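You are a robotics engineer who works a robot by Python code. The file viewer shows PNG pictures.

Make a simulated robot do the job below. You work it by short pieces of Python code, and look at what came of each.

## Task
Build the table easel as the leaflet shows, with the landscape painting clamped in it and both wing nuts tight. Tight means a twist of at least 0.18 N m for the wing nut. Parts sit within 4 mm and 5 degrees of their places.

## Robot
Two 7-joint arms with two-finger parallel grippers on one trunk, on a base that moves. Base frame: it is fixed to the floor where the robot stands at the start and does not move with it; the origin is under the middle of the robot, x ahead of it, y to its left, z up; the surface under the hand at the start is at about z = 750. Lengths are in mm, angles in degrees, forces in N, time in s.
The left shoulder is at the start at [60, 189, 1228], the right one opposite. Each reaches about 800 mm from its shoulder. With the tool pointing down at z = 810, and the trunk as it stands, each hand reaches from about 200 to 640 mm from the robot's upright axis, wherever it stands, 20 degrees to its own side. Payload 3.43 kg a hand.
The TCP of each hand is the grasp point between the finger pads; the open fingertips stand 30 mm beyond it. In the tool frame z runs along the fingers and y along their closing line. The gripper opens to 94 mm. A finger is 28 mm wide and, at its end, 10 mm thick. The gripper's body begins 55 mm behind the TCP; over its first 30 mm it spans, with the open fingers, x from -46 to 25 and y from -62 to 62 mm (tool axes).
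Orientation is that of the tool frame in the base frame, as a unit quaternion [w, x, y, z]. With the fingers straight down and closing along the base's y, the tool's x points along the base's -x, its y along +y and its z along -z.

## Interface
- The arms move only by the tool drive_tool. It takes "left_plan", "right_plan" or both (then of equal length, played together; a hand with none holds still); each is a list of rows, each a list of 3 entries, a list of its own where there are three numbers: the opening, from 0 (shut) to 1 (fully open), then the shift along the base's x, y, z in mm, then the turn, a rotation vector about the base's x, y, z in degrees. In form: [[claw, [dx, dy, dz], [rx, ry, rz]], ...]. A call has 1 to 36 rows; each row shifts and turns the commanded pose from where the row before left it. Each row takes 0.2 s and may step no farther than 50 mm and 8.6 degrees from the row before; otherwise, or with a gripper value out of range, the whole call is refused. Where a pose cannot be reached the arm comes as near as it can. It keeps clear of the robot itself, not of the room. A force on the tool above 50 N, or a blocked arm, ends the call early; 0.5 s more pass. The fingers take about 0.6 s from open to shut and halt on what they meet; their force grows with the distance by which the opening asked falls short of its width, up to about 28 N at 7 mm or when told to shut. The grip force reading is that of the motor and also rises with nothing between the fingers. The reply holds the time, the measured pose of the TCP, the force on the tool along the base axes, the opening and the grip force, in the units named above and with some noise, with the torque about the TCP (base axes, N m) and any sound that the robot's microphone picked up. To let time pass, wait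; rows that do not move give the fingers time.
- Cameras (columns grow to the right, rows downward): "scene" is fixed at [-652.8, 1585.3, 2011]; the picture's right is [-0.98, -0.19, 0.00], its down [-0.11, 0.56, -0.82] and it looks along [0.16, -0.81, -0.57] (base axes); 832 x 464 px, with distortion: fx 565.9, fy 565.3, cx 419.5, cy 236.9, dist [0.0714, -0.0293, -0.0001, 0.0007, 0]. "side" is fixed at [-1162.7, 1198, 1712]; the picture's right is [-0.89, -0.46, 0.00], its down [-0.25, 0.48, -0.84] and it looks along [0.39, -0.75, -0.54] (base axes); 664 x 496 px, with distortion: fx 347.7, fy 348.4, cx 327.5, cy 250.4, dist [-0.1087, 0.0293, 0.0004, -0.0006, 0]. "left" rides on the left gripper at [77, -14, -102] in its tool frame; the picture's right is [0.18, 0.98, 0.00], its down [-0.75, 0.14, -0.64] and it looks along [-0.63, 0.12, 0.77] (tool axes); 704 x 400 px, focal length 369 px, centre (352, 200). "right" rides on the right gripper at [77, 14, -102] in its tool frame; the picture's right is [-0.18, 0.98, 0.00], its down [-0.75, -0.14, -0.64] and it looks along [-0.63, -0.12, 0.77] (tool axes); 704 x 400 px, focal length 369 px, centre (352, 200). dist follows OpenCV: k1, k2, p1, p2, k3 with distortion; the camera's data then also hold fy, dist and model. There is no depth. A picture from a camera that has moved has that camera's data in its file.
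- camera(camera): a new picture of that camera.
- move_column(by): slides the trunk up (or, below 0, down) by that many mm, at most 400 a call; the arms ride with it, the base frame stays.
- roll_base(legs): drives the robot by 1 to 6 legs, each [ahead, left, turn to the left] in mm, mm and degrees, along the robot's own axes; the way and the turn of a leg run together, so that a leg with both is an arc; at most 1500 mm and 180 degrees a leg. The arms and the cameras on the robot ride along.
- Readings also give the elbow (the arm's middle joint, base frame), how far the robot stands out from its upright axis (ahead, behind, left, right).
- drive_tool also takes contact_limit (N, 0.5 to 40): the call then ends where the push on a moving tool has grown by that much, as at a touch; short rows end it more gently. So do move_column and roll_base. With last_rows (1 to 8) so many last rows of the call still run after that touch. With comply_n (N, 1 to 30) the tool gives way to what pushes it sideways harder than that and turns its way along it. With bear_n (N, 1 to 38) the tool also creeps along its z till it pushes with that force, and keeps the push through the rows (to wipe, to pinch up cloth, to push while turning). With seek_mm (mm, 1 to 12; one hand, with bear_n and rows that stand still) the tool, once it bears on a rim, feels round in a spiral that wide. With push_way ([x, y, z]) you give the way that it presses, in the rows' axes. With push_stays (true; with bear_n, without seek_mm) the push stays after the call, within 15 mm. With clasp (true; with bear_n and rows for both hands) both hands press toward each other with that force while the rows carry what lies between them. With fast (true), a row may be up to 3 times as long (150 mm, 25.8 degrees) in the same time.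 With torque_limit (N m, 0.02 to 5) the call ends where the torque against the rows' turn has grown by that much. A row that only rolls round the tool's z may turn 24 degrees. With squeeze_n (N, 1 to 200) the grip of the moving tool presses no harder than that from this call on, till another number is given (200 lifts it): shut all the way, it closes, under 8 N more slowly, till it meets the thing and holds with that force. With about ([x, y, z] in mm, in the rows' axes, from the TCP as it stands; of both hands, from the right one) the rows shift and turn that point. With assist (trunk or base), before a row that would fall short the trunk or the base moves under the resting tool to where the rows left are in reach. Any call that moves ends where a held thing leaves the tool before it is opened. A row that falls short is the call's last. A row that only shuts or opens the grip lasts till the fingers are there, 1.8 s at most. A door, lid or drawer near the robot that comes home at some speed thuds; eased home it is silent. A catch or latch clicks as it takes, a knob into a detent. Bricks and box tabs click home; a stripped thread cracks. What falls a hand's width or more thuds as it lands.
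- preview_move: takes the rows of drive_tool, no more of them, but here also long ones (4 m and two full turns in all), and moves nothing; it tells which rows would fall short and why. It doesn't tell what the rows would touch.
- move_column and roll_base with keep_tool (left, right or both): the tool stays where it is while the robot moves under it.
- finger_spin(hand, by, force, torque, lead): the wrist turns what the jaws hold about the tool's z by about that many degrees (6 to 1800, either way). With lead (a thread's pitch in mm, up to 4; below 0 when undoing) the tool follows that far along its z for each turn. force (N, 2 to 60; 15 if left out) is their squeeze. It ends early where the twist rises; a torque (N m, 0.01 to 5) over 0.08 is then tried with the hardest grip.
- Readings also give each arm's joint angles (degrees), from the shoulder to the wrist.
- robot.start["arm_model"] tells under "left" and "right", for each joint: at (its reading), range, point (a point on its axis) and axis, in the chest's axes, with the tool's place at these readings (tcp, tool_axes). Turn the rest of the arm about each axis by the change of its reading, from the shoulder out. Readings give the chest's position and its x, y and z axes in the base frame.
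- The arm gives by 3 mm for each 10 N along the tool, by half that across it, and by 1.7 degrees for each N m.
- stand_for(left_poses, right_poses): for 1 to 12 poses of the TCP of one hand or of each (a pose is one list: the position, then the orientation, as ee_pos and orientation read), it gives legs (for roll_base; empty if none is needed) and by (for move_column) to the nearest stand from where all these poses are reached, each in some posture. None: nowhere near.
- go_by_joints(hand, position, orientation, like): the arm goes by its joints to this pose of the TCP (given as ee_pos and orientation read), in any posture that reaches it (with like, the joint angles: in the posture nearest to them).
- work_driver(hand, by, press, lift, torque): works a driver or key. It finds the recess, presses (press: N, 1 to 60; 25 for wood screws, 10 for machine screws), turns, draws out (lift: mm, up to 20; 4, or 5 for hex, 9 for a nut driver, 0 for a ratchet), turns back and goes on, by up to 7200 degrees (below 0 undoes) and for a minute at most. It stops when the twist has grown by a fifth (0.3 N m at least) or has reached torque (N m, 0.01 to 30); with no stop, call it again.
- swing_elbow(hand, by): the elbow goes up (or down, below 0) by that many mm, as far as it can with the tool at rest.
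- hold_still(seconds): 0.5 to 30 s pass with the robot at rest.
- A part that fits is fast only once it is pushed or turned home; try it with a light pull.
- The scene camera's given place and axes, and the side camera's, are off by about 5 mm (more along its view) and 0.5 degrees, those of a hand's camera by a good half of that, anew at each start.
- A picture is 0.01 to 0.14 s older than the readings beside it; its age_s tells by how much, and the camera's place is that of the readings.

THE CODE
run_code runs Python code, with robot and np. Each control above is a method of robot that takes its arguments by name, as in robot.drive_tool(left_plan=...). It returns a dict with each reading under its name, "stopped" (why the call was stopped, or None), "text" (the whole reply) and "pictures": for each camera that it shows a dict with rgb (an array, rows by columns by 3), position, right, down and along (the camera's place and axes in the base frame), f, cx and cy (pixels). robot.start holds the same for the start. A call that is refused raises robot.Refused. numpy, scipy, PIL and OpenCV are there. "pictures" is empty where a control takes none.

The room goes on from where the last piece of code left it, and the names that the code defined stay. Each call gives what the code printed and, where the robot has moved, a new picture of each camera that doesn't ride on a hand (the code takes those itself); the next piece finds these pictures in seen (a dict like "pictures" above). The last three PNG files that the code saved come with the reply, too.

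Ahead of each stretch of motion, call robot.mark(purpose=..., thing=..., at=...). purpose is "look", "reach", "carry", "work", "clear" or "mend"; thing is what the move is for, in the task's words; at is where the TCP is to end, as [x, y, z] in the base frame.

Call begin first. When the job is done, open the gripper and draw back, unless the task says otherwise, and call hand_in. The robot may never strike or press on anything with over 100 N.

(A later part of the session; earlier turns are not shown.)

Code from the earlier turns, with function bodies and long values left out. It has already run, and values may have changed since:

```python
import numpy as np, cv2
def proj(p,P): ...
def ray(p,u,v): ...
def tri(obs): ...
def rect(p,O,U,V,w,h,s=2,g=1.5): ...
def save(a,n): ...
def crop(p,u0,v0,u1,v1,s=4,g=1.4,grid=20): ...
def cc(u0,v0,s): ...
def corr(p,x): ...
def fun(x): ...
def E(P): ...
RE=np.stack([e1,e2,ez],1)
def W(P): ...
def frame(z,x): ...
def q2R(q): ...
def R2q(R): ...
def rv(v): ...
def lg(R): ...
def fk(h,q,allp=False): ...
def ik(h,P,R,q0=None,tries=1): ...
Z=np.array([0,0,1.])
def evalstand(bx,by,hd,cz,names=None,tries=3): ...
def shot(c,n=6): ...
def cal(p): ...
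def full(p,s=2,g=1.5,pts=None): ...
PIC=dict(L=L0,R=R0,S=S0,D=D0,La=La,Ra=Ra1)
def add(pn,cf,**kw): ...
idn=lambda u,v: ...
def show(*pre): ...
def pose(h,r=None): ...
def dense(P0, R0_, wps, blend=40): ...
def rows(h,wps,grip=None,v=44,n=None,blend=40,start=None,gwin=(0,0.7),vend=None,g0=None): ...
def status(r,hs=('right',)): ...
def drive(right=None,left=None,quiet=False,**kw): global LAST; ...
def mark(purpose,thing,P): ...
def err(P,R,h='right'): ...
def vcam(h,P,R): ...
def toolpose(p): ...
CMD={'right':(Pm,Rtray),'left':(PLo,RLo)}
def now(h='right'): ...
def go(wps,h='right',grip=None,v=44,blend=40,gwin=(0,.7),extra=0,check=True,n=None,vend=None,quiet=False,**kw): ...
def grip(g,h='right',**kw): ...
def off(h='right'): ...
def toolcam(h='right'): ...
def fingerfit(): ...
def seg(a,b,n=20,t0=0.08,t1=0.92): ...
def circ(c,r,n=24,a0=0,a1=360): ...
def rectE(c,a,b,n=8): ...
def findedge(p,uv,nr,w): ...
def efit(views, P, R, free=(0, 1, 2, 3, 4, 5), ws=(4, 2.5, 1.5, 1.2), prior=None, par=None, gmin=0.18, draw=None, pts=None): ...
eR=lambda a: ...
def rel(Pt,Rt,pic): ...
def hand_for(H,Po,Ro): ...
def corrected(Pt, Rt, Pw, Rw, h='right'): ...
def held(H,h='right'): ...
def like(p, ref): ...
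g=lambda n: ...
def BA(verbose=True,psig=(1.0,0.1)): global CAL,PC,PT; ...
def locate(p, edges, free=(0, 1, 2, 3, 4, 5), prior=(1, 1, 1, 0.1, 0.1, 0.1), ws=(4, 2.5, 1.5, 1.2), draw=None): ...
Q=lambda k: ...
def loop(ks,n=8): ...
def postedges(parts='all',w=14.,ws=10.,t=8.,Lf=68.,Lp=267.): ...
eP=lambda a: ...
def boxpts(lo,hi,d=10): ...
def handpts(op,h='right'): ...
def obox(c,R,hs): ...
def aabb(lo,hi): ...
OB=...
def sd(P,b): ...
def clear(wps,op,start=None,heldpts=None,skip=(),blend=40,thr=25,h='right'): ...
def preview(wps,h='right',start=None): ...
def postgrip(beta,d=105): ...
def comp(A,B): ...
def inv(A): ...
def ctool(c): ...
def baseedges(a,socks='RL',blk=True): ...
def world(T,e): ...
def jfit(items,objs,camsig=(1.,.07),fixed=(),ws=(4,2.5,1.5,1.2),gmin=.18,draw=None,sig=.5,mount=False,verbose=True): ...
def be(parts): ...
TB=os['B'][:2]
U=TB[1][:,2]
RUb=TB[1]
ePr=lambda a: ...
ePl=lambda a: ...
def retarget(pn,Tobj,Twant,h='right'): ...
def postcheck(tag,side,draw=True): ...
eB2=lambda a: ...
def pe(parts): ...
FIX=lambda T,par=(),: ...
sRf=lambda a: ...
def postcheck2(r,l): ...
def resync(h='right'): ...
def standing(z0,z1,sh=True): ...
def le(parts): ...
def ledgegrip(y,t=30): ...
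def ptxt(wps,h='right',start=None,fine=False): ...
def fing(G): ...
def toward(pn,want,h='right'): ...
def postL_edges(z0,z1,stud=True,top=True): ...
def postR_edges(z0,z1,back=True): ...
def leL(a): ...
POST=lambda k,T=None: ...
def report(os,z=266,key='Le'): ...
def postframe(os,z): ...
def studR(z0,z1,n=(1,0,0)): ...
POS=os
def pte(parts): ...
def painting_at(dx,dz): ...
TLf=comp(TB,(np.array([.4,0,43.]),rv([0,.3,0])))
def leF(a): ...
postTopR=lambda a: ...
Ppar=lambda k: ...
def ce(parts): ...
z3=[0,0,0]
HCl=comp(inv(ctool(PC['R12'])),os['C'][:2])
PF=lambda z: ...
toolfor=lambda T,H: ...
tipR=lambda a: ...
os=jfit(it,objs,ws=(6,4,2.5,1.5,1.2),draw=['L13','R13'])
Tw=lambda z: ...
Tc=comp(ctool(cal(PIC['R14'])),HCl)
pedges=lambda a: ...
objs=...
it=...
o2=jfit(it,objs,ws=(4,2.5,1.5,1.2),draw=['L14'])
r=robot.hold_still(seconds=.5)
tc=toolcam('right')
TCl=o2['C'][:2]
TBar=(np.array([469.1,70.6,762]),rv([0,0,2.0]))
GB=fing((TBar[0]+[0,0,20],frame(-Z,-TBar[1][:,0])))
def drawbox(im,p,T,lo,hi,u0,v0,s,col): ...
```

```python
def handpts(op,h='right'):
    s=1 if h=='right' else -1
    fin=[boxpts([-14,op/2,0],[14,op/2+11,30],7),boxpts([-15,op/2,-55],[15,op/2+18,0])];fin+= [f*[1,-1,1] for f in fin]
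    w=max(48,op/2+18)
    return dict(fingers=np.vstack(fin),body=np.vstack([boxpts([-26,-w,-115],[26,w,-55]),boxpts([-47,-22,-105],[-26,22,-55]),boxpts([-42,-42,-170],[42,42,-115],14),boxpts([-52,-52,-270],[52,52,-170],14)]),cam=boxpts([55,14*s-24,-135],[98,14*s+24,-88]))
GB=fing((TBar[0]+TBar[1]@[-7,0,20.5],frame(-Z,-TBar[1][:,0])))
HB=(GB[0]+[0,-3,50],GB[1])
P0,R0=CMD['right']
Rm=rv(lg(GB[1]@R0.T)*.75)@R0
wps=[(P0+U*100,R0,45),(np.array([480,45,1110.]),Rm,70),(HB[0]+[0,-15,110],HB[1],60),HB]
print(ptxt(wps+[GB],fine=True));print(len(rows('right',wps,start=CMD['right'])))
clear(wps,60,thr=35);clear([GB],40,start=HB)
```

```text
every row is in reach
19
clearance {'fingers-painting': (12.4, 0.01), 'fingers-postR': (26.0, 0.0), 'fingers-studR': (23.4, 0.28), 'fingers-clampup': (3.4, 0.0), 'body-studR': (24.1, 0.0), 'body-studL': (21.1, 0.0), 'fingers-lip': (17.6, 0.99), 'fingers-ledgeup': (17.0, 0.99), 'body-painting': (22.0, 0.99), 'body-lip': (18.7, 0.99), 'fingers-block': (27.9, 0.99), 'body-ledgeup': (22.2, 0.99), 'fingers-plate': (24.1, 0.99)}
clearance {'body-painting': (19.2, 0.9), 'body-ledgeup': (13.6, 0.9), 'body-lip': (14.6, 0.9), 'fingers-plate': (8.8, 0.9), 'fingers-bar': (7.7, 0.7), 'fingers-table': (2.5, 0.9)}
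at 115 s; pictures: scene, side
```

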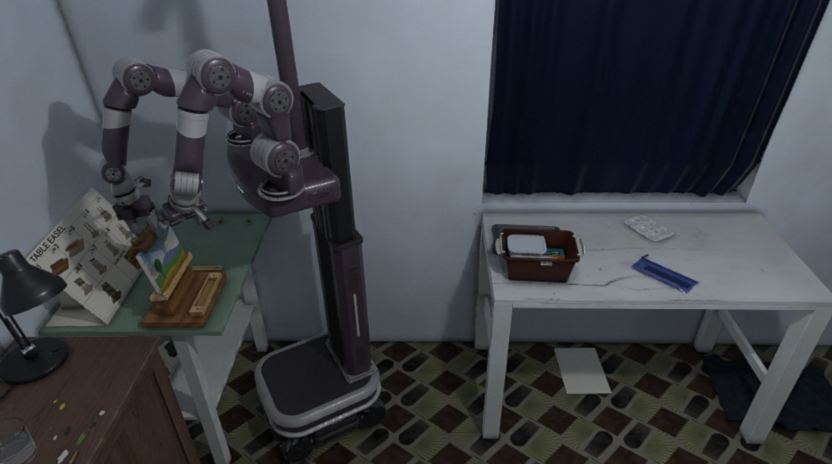

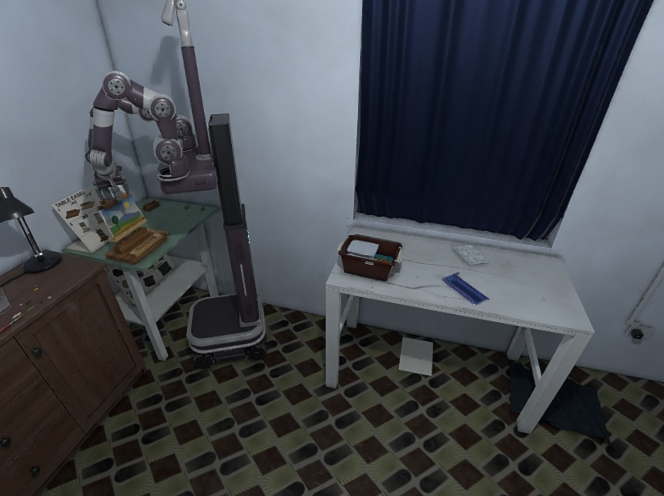

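```python
mark('clear','clamp',P0+U*100)
r=grip(63/94,quiet=True)
mark('reach','top bar',GB[0])
r=go(wps,grip=40/94,gwin=(.35,.75),vend=3.5,extra=1)
off()
PIC['R15']=shot('right',6);PIC['L15']=shot('left',8)
save(full(PIC['R15']),'a.png');save(full(PIC['L15']),'b.png')
```

```text
t 120.3 stopped: None
right P [462.4  68.6 832. ] z [-0.    -0.004 -1.   ] x [-0.999 -0.033  0.   ] F [ 1.9  0.  -0.6] T [-0.01  0.01  0.04] open 40.6 0.0 q [0.8, 43.6, 89.8, 46.9, 51.2, -0.3, -24.0]
chest z 1328.5 right joints allow a turn about the tool's z of: [310.0, -360.0]
now [463.5   67.39 833.16] off [1.38 0.36 0.66] [-0.27  0.09 -0.29]
at 120 s; pictures: scene, side, a.png, b.png
```

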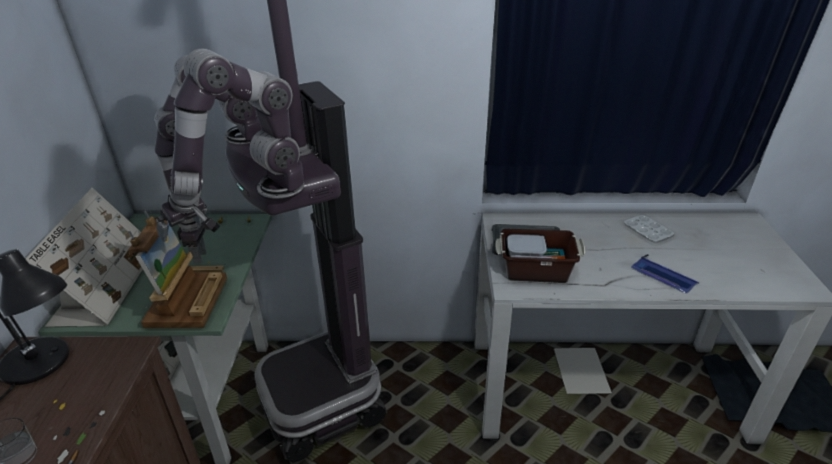

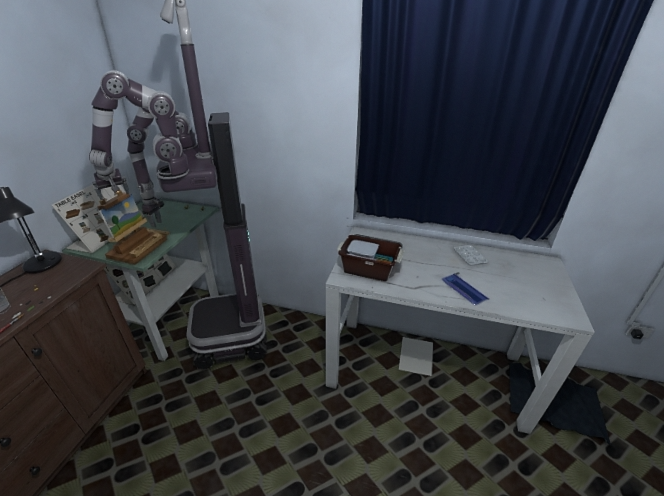

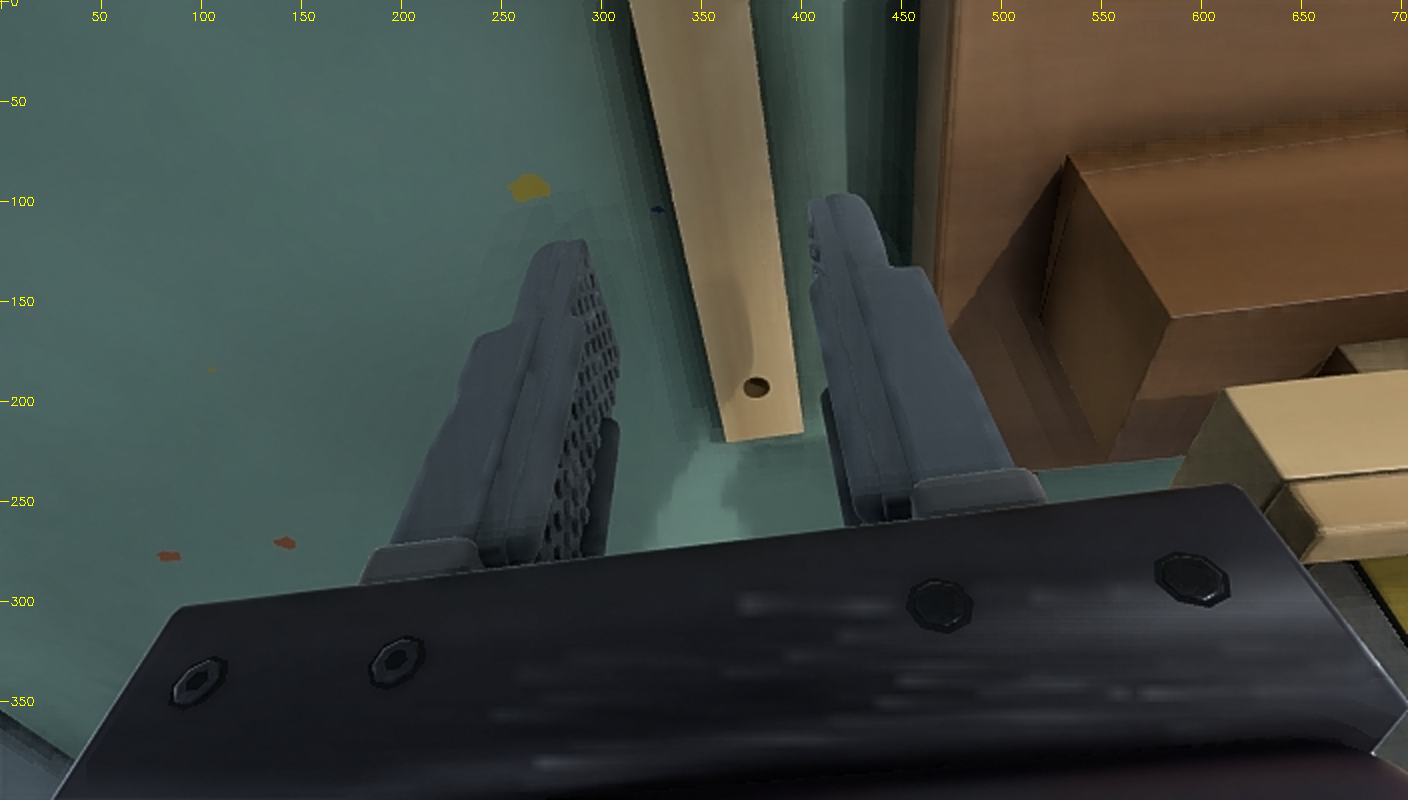

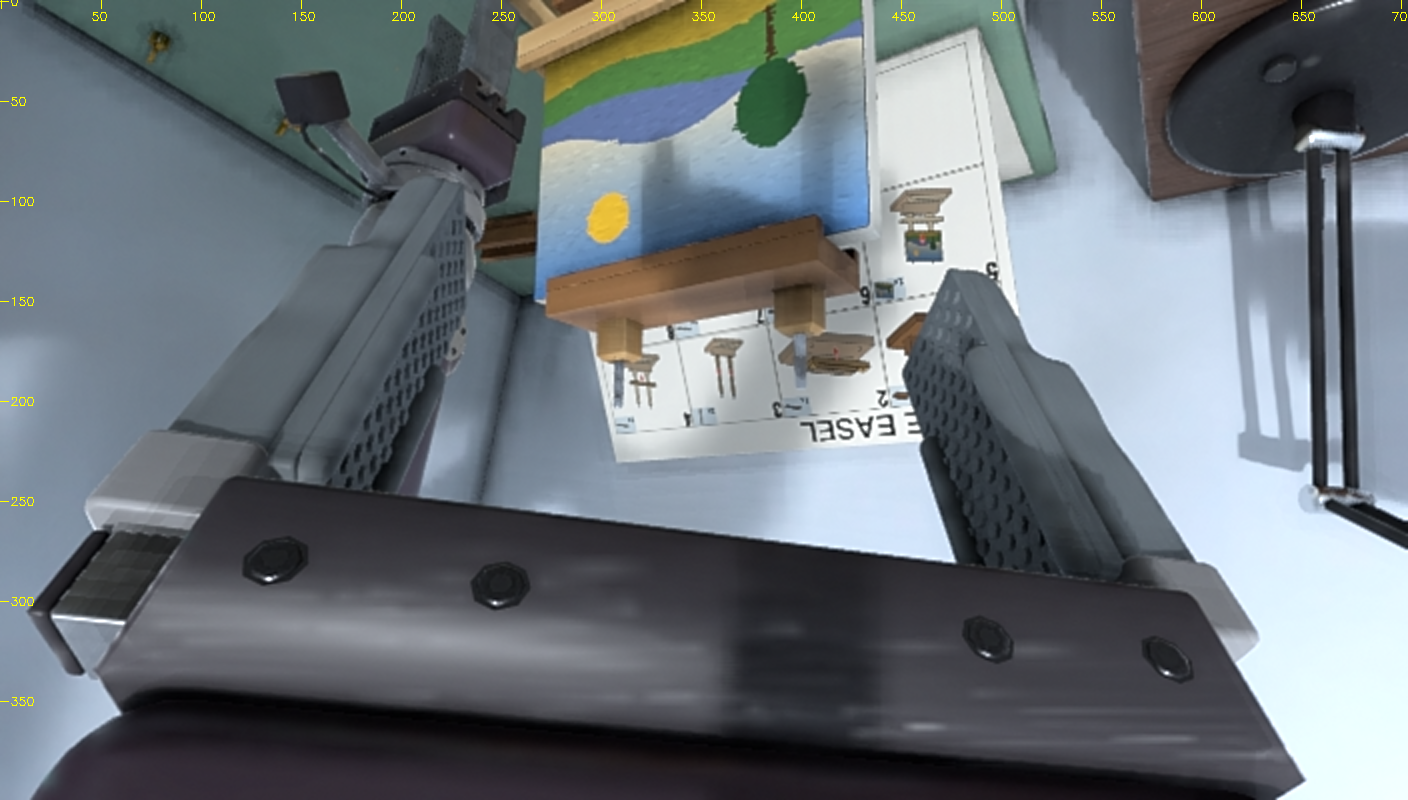

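```python
def bare(parts):
    def fn(a):
        rh,hw,hl,t=a;e=[]
        for s in parts.split():
            k,_,rg=s.partition('=');y0,y1=(map(float,rg.split(':')) if rg else (-hl,hl));n=max(4,min(20,int((y1-y0)/5)))
            if k in('hR','hL'): e.append(circ([0,-55 if k=='hR' else 55,0],rh,20))
            if k=='back': e.append(seg([hw,y0,0],[hw,y1,0],n))
            if k=='front': e.append(seg([-hw,y0,0],[-hw,y1,0],n))
            if k=='fbot': e.append(seg([-hw,y0,-t],[-hw,y1,-t],n))
            if k in('eR','eL'): y=-hl if k=='eR' else hl;e.append(seg([-hw,y,0],[hw,y,0],8))
            if k=='eLb': e.append(seg([-hw,hl,-t],[hw,hl,-t],8))
            if k=='vL': e+=[seg([-hw,hl,-t],[-hw,hl,0],5,.15,.85),seg([hw,hl,-t],[hw,hl,0],5,.15,.85)]
            if k=='vR': e+=[seg([-hw,-hl,-t],[-hw,-hl,0],5,.15,.85)]
        return np.vstack(e)
    return fn
Tb0=(TBar[0],TBar[1]@rv([0,0,-90]))
os=jfit([('R15','B',bare('hL back=-45:75 front=-45:75 eL'))],{'B':dict(T=Tb0,s=[2,2,.4,.05,.05,1],par=[3.8,12,75,12],ps=[.5,.3,1,1e-3])},camsig=(.3,.03),ws=(6,4,2.5,1.5,1.2),draw=['R15'])
Bf=os['B'];print(Bf[0].round(2),lg(Bf[1]).round(2),Bf[2].round(2))
GB=fing((Bf[0]+Bf[1]@[0,-7,21],frame(-Z,-Bf[1][:,1])))
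Gb=toward('R15',GB);print(Gb[0]-CMD['right'][0],lg(Gb[1]@CMD['right'][1].T))
HBr=comp(inv(GB),Bf[:2])
A1=toolfor(PF(300),HBr);A2=toolfor(PF(271),HBr)
for mid in([470,30,1130],[440,10,1140],[500,20,1150]):
  for fr in(.3,.6):
    wps=[(Gb[0]+[0,-12,150],Gb[1],70),(np.array(mid,float),rv(lg(A1[1]@Gb[1].T)*fr)@Gb[1],80),(A1[0],A1[1],18),A2]
    print(mid,fr,ptxt([(Gb[0],Gb[1],0)]+wps+[toolfor(PF(240),HBr)],fine=True)[:150])
```

```text
med [('R15', 'B', 68, 0.05)]
  R15 [-0.02 -0.01  0.01  0.   -0.   -0.  ]
  B [-0.88  0.22  0.02  0.    0.   -0.35 -0.03  0.13 -0.02  0.  ] sd [0.32 0.51 0.39 0.05 0.05 0.07 0.08 0.05 0.2  0.  ]
[469.29  71.49 762.02] [  0.    -0.   -88.35] [ 3.77 12.13 74.98 12.  ]
[ -1.19053616   3.59553547 -50.12641667] [ 0.27225122 -0.09223423 -0.06557768]
[470, 30, 1130] 0.3 every row is in reach
[470, 30, 1130] 0.6 every row is in reach
[440, 10, 1140] 0.3 right hand would fall short: row 9 (row 9: the arm would meet the robot's body; short by 31.0 mm and 6.0 degrees; another posture of the arm reaches t
[440, 10, 1140] 0.6 every row is in reach
[500, 20, 1150] 0.3 every row is in reach
[500, 20, 1150] 0.6 every row is in reach
at 120 s; pictures: scene, side, e0.png
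```

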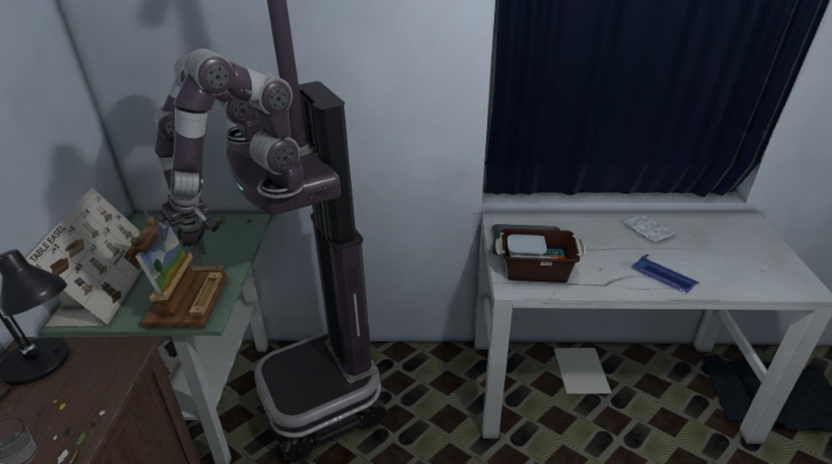

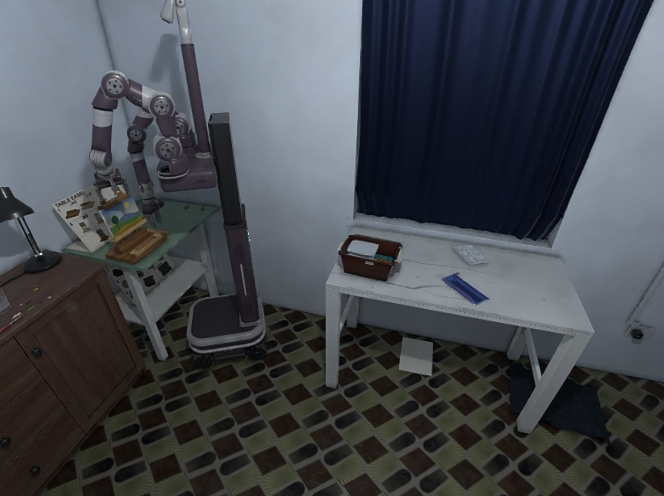

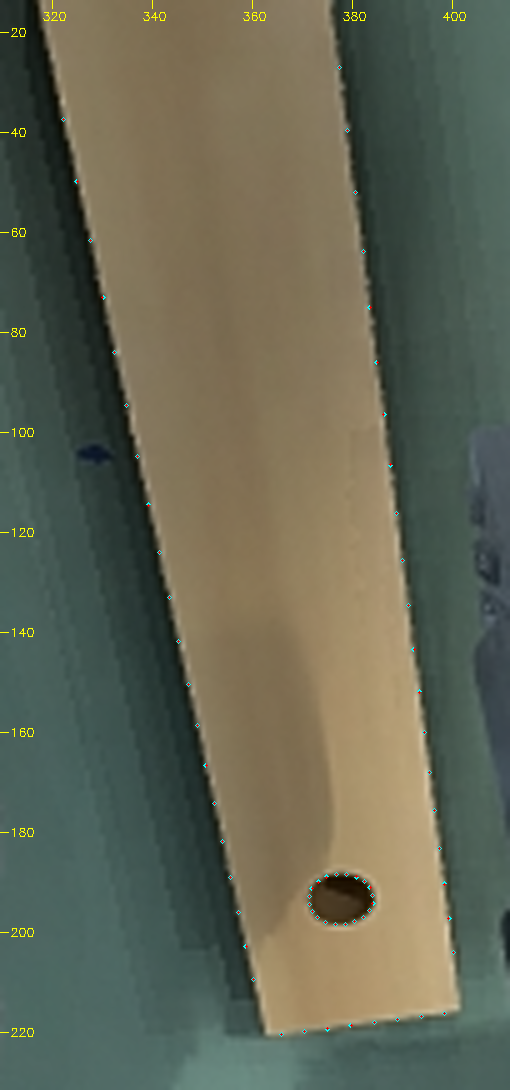

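```python
mark('reach','top bar',Gb[0])
r=go([(Gb[0]+[0,0,30],Gb[1],15),Gb],grip=34/94,v=20,gwin=(0,.6),extra=1)
PIC['R16']=shot('right',6)
os=jfit([('R16','B',bare('hR hL back=-55:-30 front=-55:-30 back=35:60 front=35:60'))],{'B':dict(T=Bf[:2],s=[2,2,.7,.1,.1,1],par=Bf[2],ps=[.1,.1,.3,1e-3])},camsig=(.3,.03),ws=(6,4,2.5,1.5,1.2),draw=['R16'])
d=comp(inv(ctool(PC['R16'])),os['B'][:2]);print(d[0].round(2),d[1].round(3))
save(full(PIC['R16']),'a.png')
```

```text
t 121.7 stopped: None
right P [461.8  71.1 782.4] z [-0.002 -0.004 -1.   ] x [-1.    -0.031  0.002] F [-0.3  1.  -0.7] T [ 0.01 -0.    0.  ] open 34.6 0.0 q [0.2, 61.2, 83.7, 35.2, 50.9, -0.1, -23.1]
chest z 1330.7 right joints allow a turn about the tool's z of: [300.0, -360.0]
med [('R16', 'B', 56, 0.11)]
  R16 [ 0.01 -0.06  0.1   0.   -0.   -0.  ]
  B [ 0.09 -0.67  0.63  0.02  0.   -0.05  0.06 -0.07  0.    0.  ] sd [0.31 0.32 0.32 0.1  0.1  0.05 0.04 0.04 0.3  0.  ]
[-5.53  1.04 19.19] [[ 0.001 -1.     0.002]
 [-1.    -0.001 -0.004]
 [ 0.004 -0.002 -1.   ]]
at 122 s; pictures: scene, side, e0.png, a.png
```

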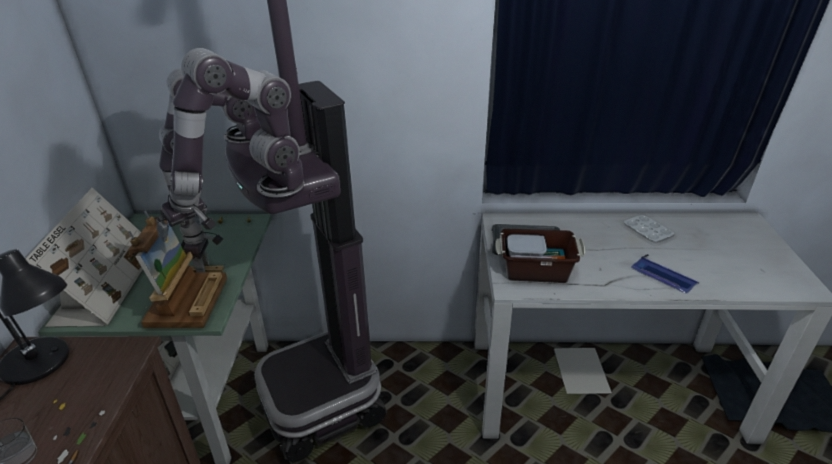

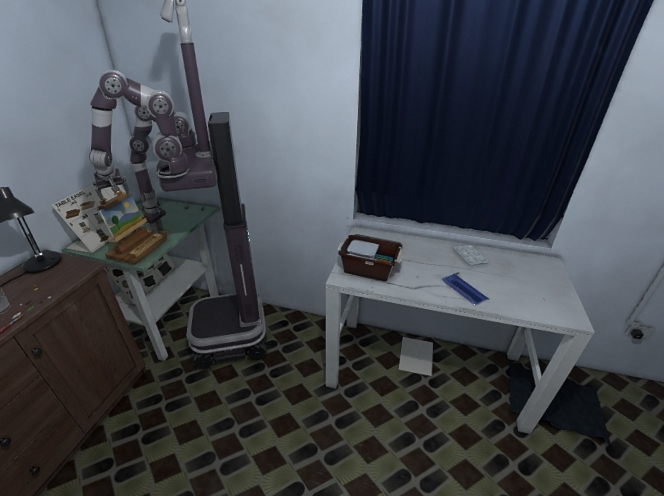

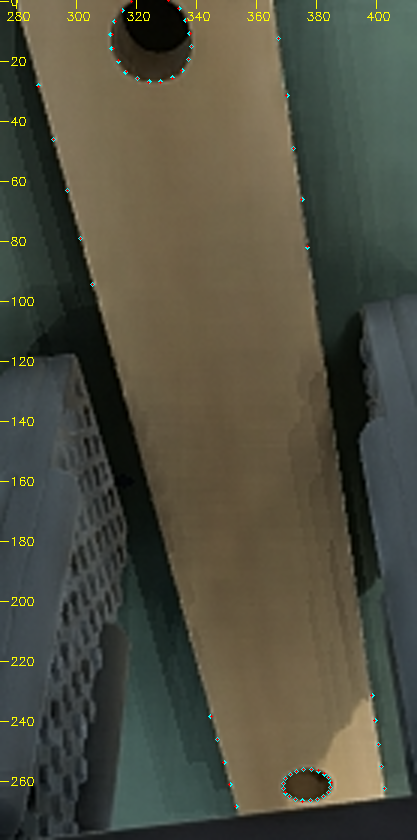

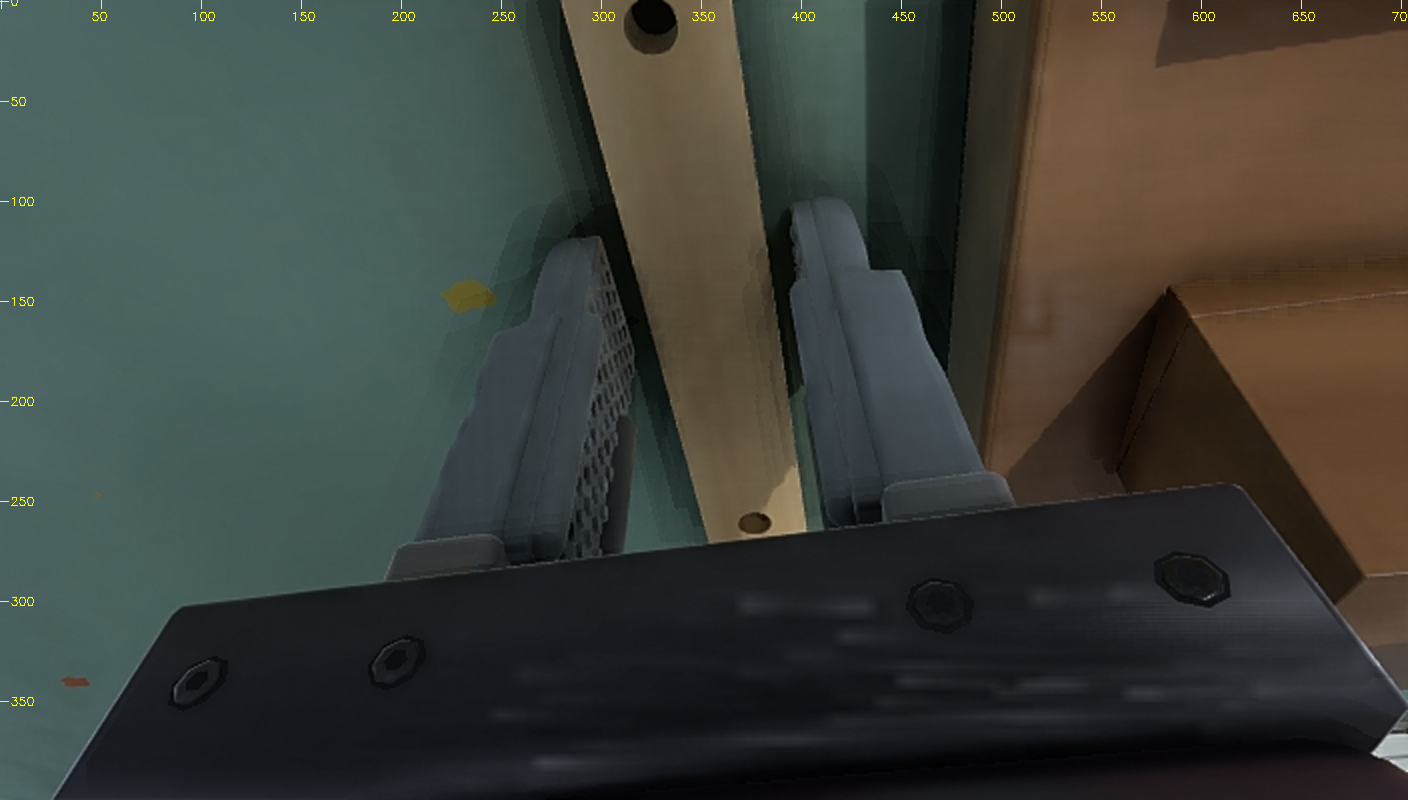

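```python
dl=np.array([-2.,.6,.3])
r=drive(right=[[27/94,(RE@dl).tolist(),z3],[20/94,z3,z3],[14/94,z3,z3],[14/94,z3,z3]])
CMD['right']=(CMD['right'][0]+dl,CMD['right'][1])
PIC['R17']=shot('right',6)
T0=comp(ctool(cal(PIC['R17'])),(d[0]+[-2,-.6,.3],d[1]))
os=jfit([('R17','B',bare('hR hL back=-55:-30 front=-55:-30 back=45:60 front=45:60'))],{'B':dict(T=T0,s=[2,2,1,.5,.3,1],par=os['B'][2],ps=[.05,.05,.3,1e-3])},camsig=(.01,.001),ws=(6,4,2.5,1.5,1.2),draw=['R17'])
HBr=comp(inv(ctool(PC['R17'])),os['B'][:2]);print(HBr[0].round(2),HBr[1].round(3));pb=os['B'][2]
A1=toolfor(PF(305),HBr);A2=toolfor(PF(271.5),HBr);P0,R0=CMD['right']
heldB=HBr[0]+boxpts([-12,-75,-12],[12,75,0],6)@HBr[1].T
wps=[(P0+[0,-22,150],R0,70),(np.array([490,10,1140.]),rv(lg(A1[1]@R0.T)*.5)@R0,80),(A1[0],A1[1],18),A2]
print(ptxt(wps+[toolfor(PF(240),HBr)],fine=True),len(rows('right',wps,start=CMD['right'],vend=5)))
OB.pop('bar',None);clear(wps,24,heldpts=heldB,skip=('table',),thr=35)
```

```text
t 122.8 stopped: None
right P [459.2  70.7 782.3] z [-0.004 -0.004 -1.   ] x [-1.    -0.031  0.004] F [ 0.5 -0.4  0.1] T [-0.01  0.    0.01] open 22.7 26.8 q [-0.4, 60.9, 84.1, 35.3, 51.2, -0.2, -22.8]
chest z 1330.7 right joints allow a turn about the tool's z of: [300.0, -360.0]
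med [('R17', 'B', 51, 0.11)]
  B [-0.05 -1.    0.3   0.04  0.02 -0.    0.01 -0.01  0.    0.  ] sd [0.06 0.13 0.34 0.26 0.3  0.05 0.03 0.04 0.3  0.  ]
[-6.53  0.48 19.19] [[ 0.001 -1.     0.003]
 [-1.    -0.001 -0.005]
 [ 0.005 -0.003 -1.   ]]
every row is in reach 19
clearance {'fingers-plate': (15.5, 0.0), 'body-block': (25.8, 0.0), 'body-painting': (18.7, 0.0), 'body-ledgeup': (12.8, 0.0), 'body-lip': (13.7, 0.0), 'held-plate': (30.4, 0.0), 'fingers-ledgeup': (33.7, 0.02), 'held-studR': (4.4, 0.98), 'held-studL': (4.5, 0.98), 'fingers-studR': (32.8, 0.98), 'held-postL': (29.4, 0.98), 'held-postR': (29.4, 0.99)}
at 123 s; pictures: scene, side, e0.png
```

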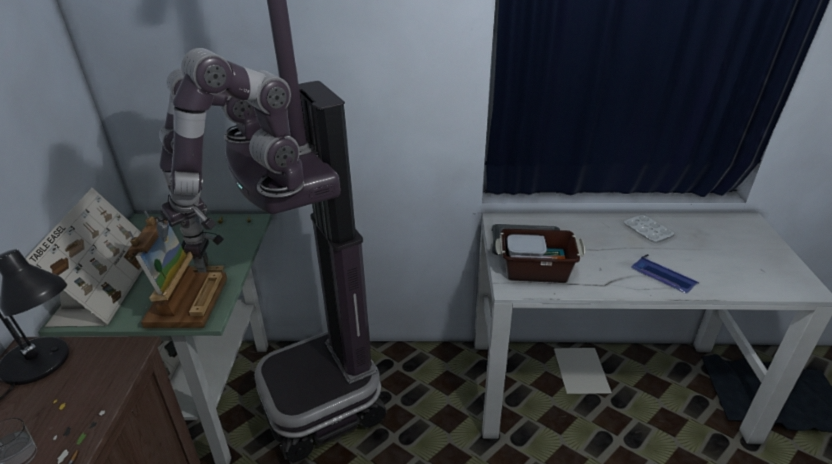

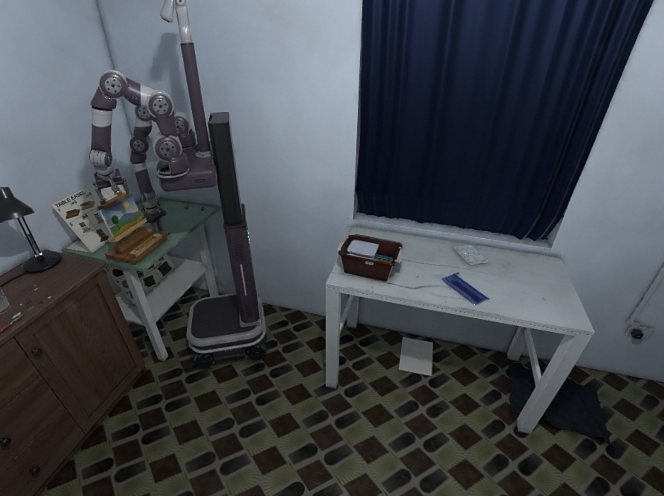

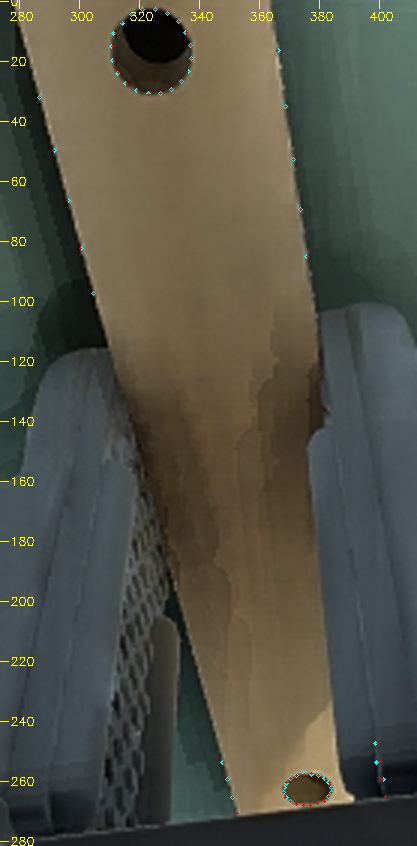

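```python
mark('carry','top bar',toolfor(PF(241.5),HBr)[0])
r=go(wps,vend=5,extra=1)
off()
PIC['R18']=shot('right',8);PIC['L18']=shot('left',10)
save(crop(PIC['R18'],290,0,370,50,12,1.8),'a.png');save(crop(PIC['L18'],265,130,445,240,8),'b.png');save(full(PIC['R18']),'c.png')
```

```text
t 127.0 stopped: None
right P [ 535.4  235.8 1111.5] z [-0.166 -0.002 -0.986] x [-0.004 -1.     0.003] F [ 0.3  0.4 -0.7] T [-0.02  0.    0.  ] open 22.7 26.6 q [-12.3, 33.6, 27.4, 85.8, 9.6, 40.7, -55.6]
chest z 1343.4 right joints allow a turn about the tool's z of: [220.0, -110.0]
now [ 536.18  236.95 1110.84] off [ 0.4   1.1  -1.13] [-0.05 -0.33 -0.16]
at 127 s; pictures: scene, side, a.png, b.png, c.png
```

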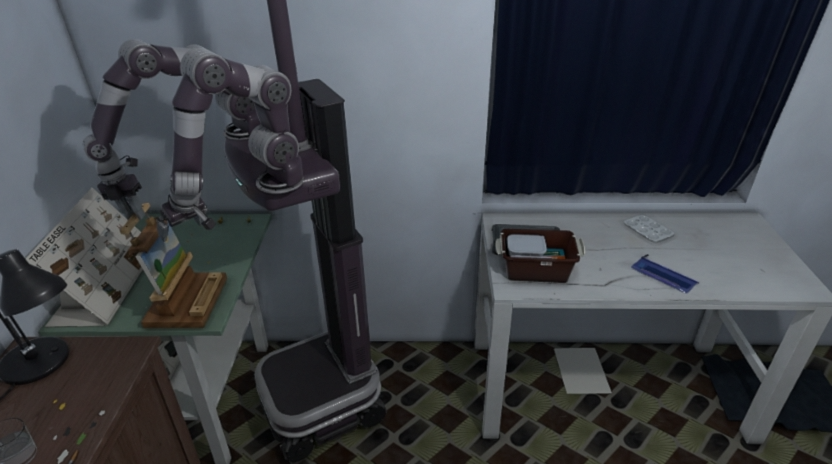

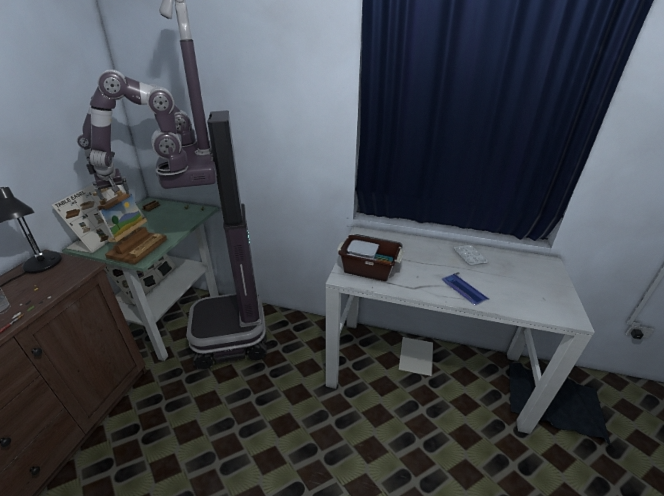

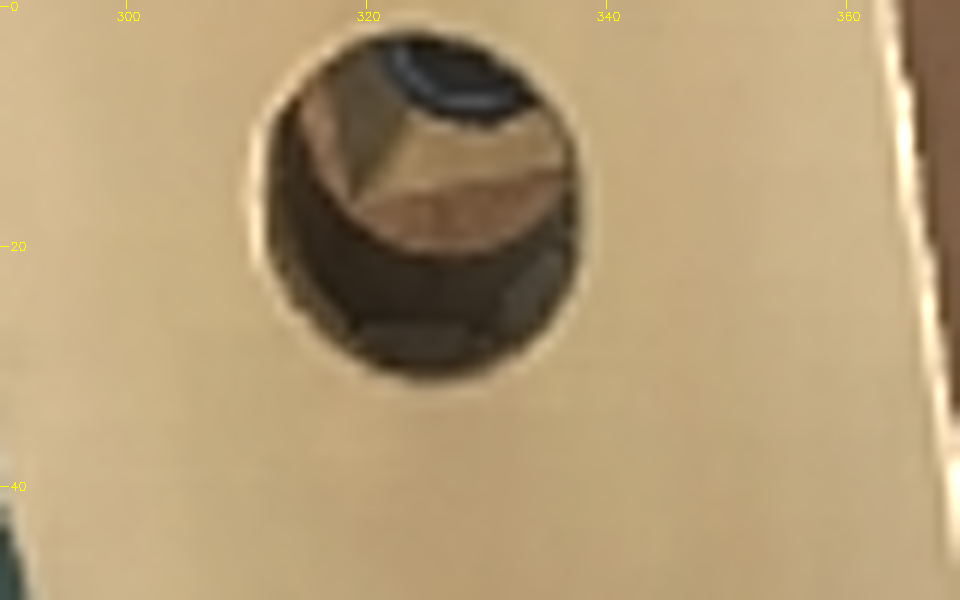

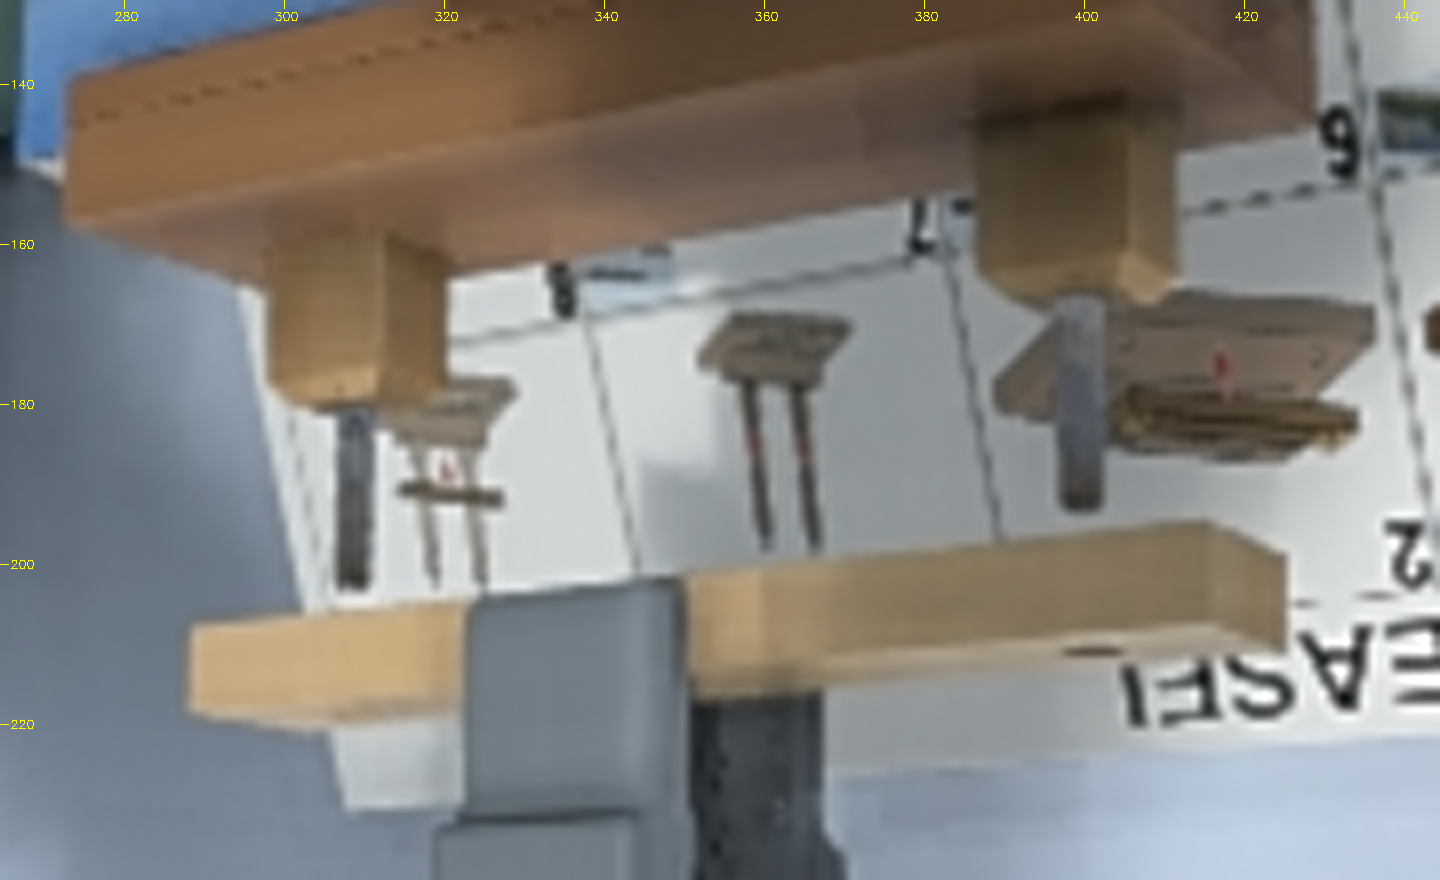

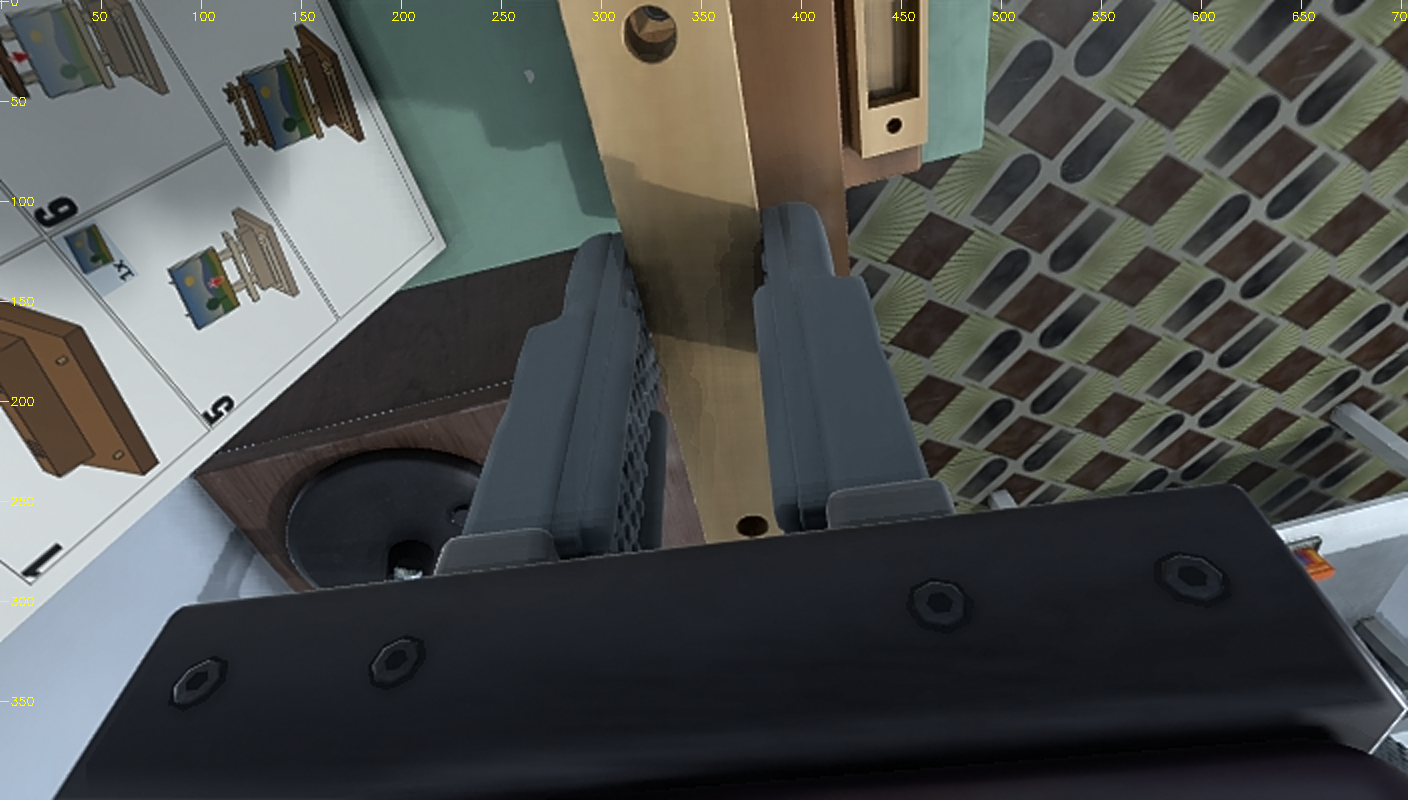

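```python
Tc=comp(ctool(cal(PIC['R18'])),HBr)
nR=(.45,.89,0);nL=(.6,.8,0)
tipside=lambda n:(lambda a:np.vstack([seg(s*2.85*np.array(n)+[0,0,a[3]-11],s*2.85*np.array(n)+[0,0,a[3]-2.5],8,0,1) for s in(1,-1)]+[seg(-1.2*np.array(n)+[0,0,a[3]+.25],1.2*np.array(n)+[0,0,a[3]+.25],3,0,1)]))
nn=lambda k:(lambda v:np.array([v[1],-v[0],0])/np.hypot(v[0],v[1]))(POS[k][1].T@(POS[k][0]+POS[k][1][:,2]*290-E(cal(PIC['L18'])['position'])))
thru=lambda a:np.vstack([circ([0,0,a[3]-1],2.95,10,10,140),seg([7.9,10,a[2]],[2,10,a[2]],5)])
objs={'B':dict(T=Tc,s=[1,1,1,.3,.3,.3],par=pb,ps=[.05,.05,.2,.2]),'PR':Ppar('PR'),'PL':Ppar('PL'),'C':dict(T=TCl,s=[.7,.7,.5,.2,.3,.2],par=o2['C'][2],ps=[.05]*8)}
it=[('L18','B',bare('front=10:75 front=-73:-35 fbot=10:75 fbot=-73:-35 eLb vL vR')),('L18','PR',postR_edges(252,263,back=False)),('L18','PL',postL_edges(252,263,stud=False,top=False)),('L18','PL',tipside(nn('PL'))),('L18','PR',tipside(nn('PR'))),
    ('L18','C',ce('front=-78:80 eL')),
    ('R18','B',bare('hR hL back=-55:-25 front=-55:-25 back=45:60')),('R18','PR',thru),('R18','C',ce('front=-65:-15'))]
os=jfit(it,objs,ws=(5,4,2.5,1.5,1.2),draw=['L18','R18'])
report(os,294,'B')
p=PC['R18'];e=thru(os['PR'][2]);uv=proj(p,(os['PR'][0]+e[:,:3]@os['PR'][1].T)@RE.T);im=crop(p,305,0,345,35,24,1.8)
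for a in uv: cv2.circle(im,tuple(((a-[305,0]+.5)*24).astype(int).tolist()),3,(255,0,0),-1)
save(im,'a.png')
```

```text
med [('L18', 'B', 63, 0.16), ('L18', 'PR', 24, 0.31), ('L18', 'PL', 40, 0.21), ('L18', 'PL', 19, 0.15), ('L18', 'PR', 19, 0.17), ('L18', 'C', 28, 0.12), ('R18', 'B', 50, 0.14), ('R18', 'PR', 15, 0.08), ('R18', 'C', 3, 0.06)]
  L18 [-0.8   0.19 -1.04 -0.01 -0.01 -0.02]
  R18 [ 0.14  0.12 -0.58 -0.    0.01 -0.  ]
  B [-0.31 -0.3   0.75 -0.11 -0.03 -0.1   0.01 -0.03 -0.13 -0.06] sd [0.43 0.41 0.38 0.12 0.29 0.09 0.03 0.04 0.16 0.14]
  PR [ 0.    0.   -0.06 -0.01 -0.01 -0.18 -0.02  0.11 -0.21 -1.15] sd [0.15 0.15 0.29 0.09 0.09 0.29 0.1  0.09 0.64 0.51]
  PL [ 0.01  0.   -0.04  0.    0.1  -0.17 -0.09 -0.13 -0.   -0.91] sd [0.15 0.15 0.29 0.11 0.18 0.29 0.09 0.07 1.   0.56]
  C [ 0.53  0.19 -0.13  0.09 -0.02 -0.03  0.   -0.    0.    0.    0.    0.
  0.    0.  ] sd [0.43 0.45 0.37 0.14 0.28 0.18 0.05 0.05 0.05 0.05 0.05 0.05 0.05 0.05]
B in base [  3.36   0.66 271.17] [-0.1   0.24 -0.06]
PR top in base [  2.91 -55.09 254.87] in part [ -0.32 -55.73 -16.4 ] axis [ 0.35 -0.11] [  8.   10.1 265.1 292.8]
PL top in base [  3.13  54.91 254.77] in part [ -0.23  54.27 -16.3 ] axis [ 0.45 -0.13] [  7.9   9.9 265.3 293.1]
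at 127 s; pictures: e0.png, e1.png, a.png
```

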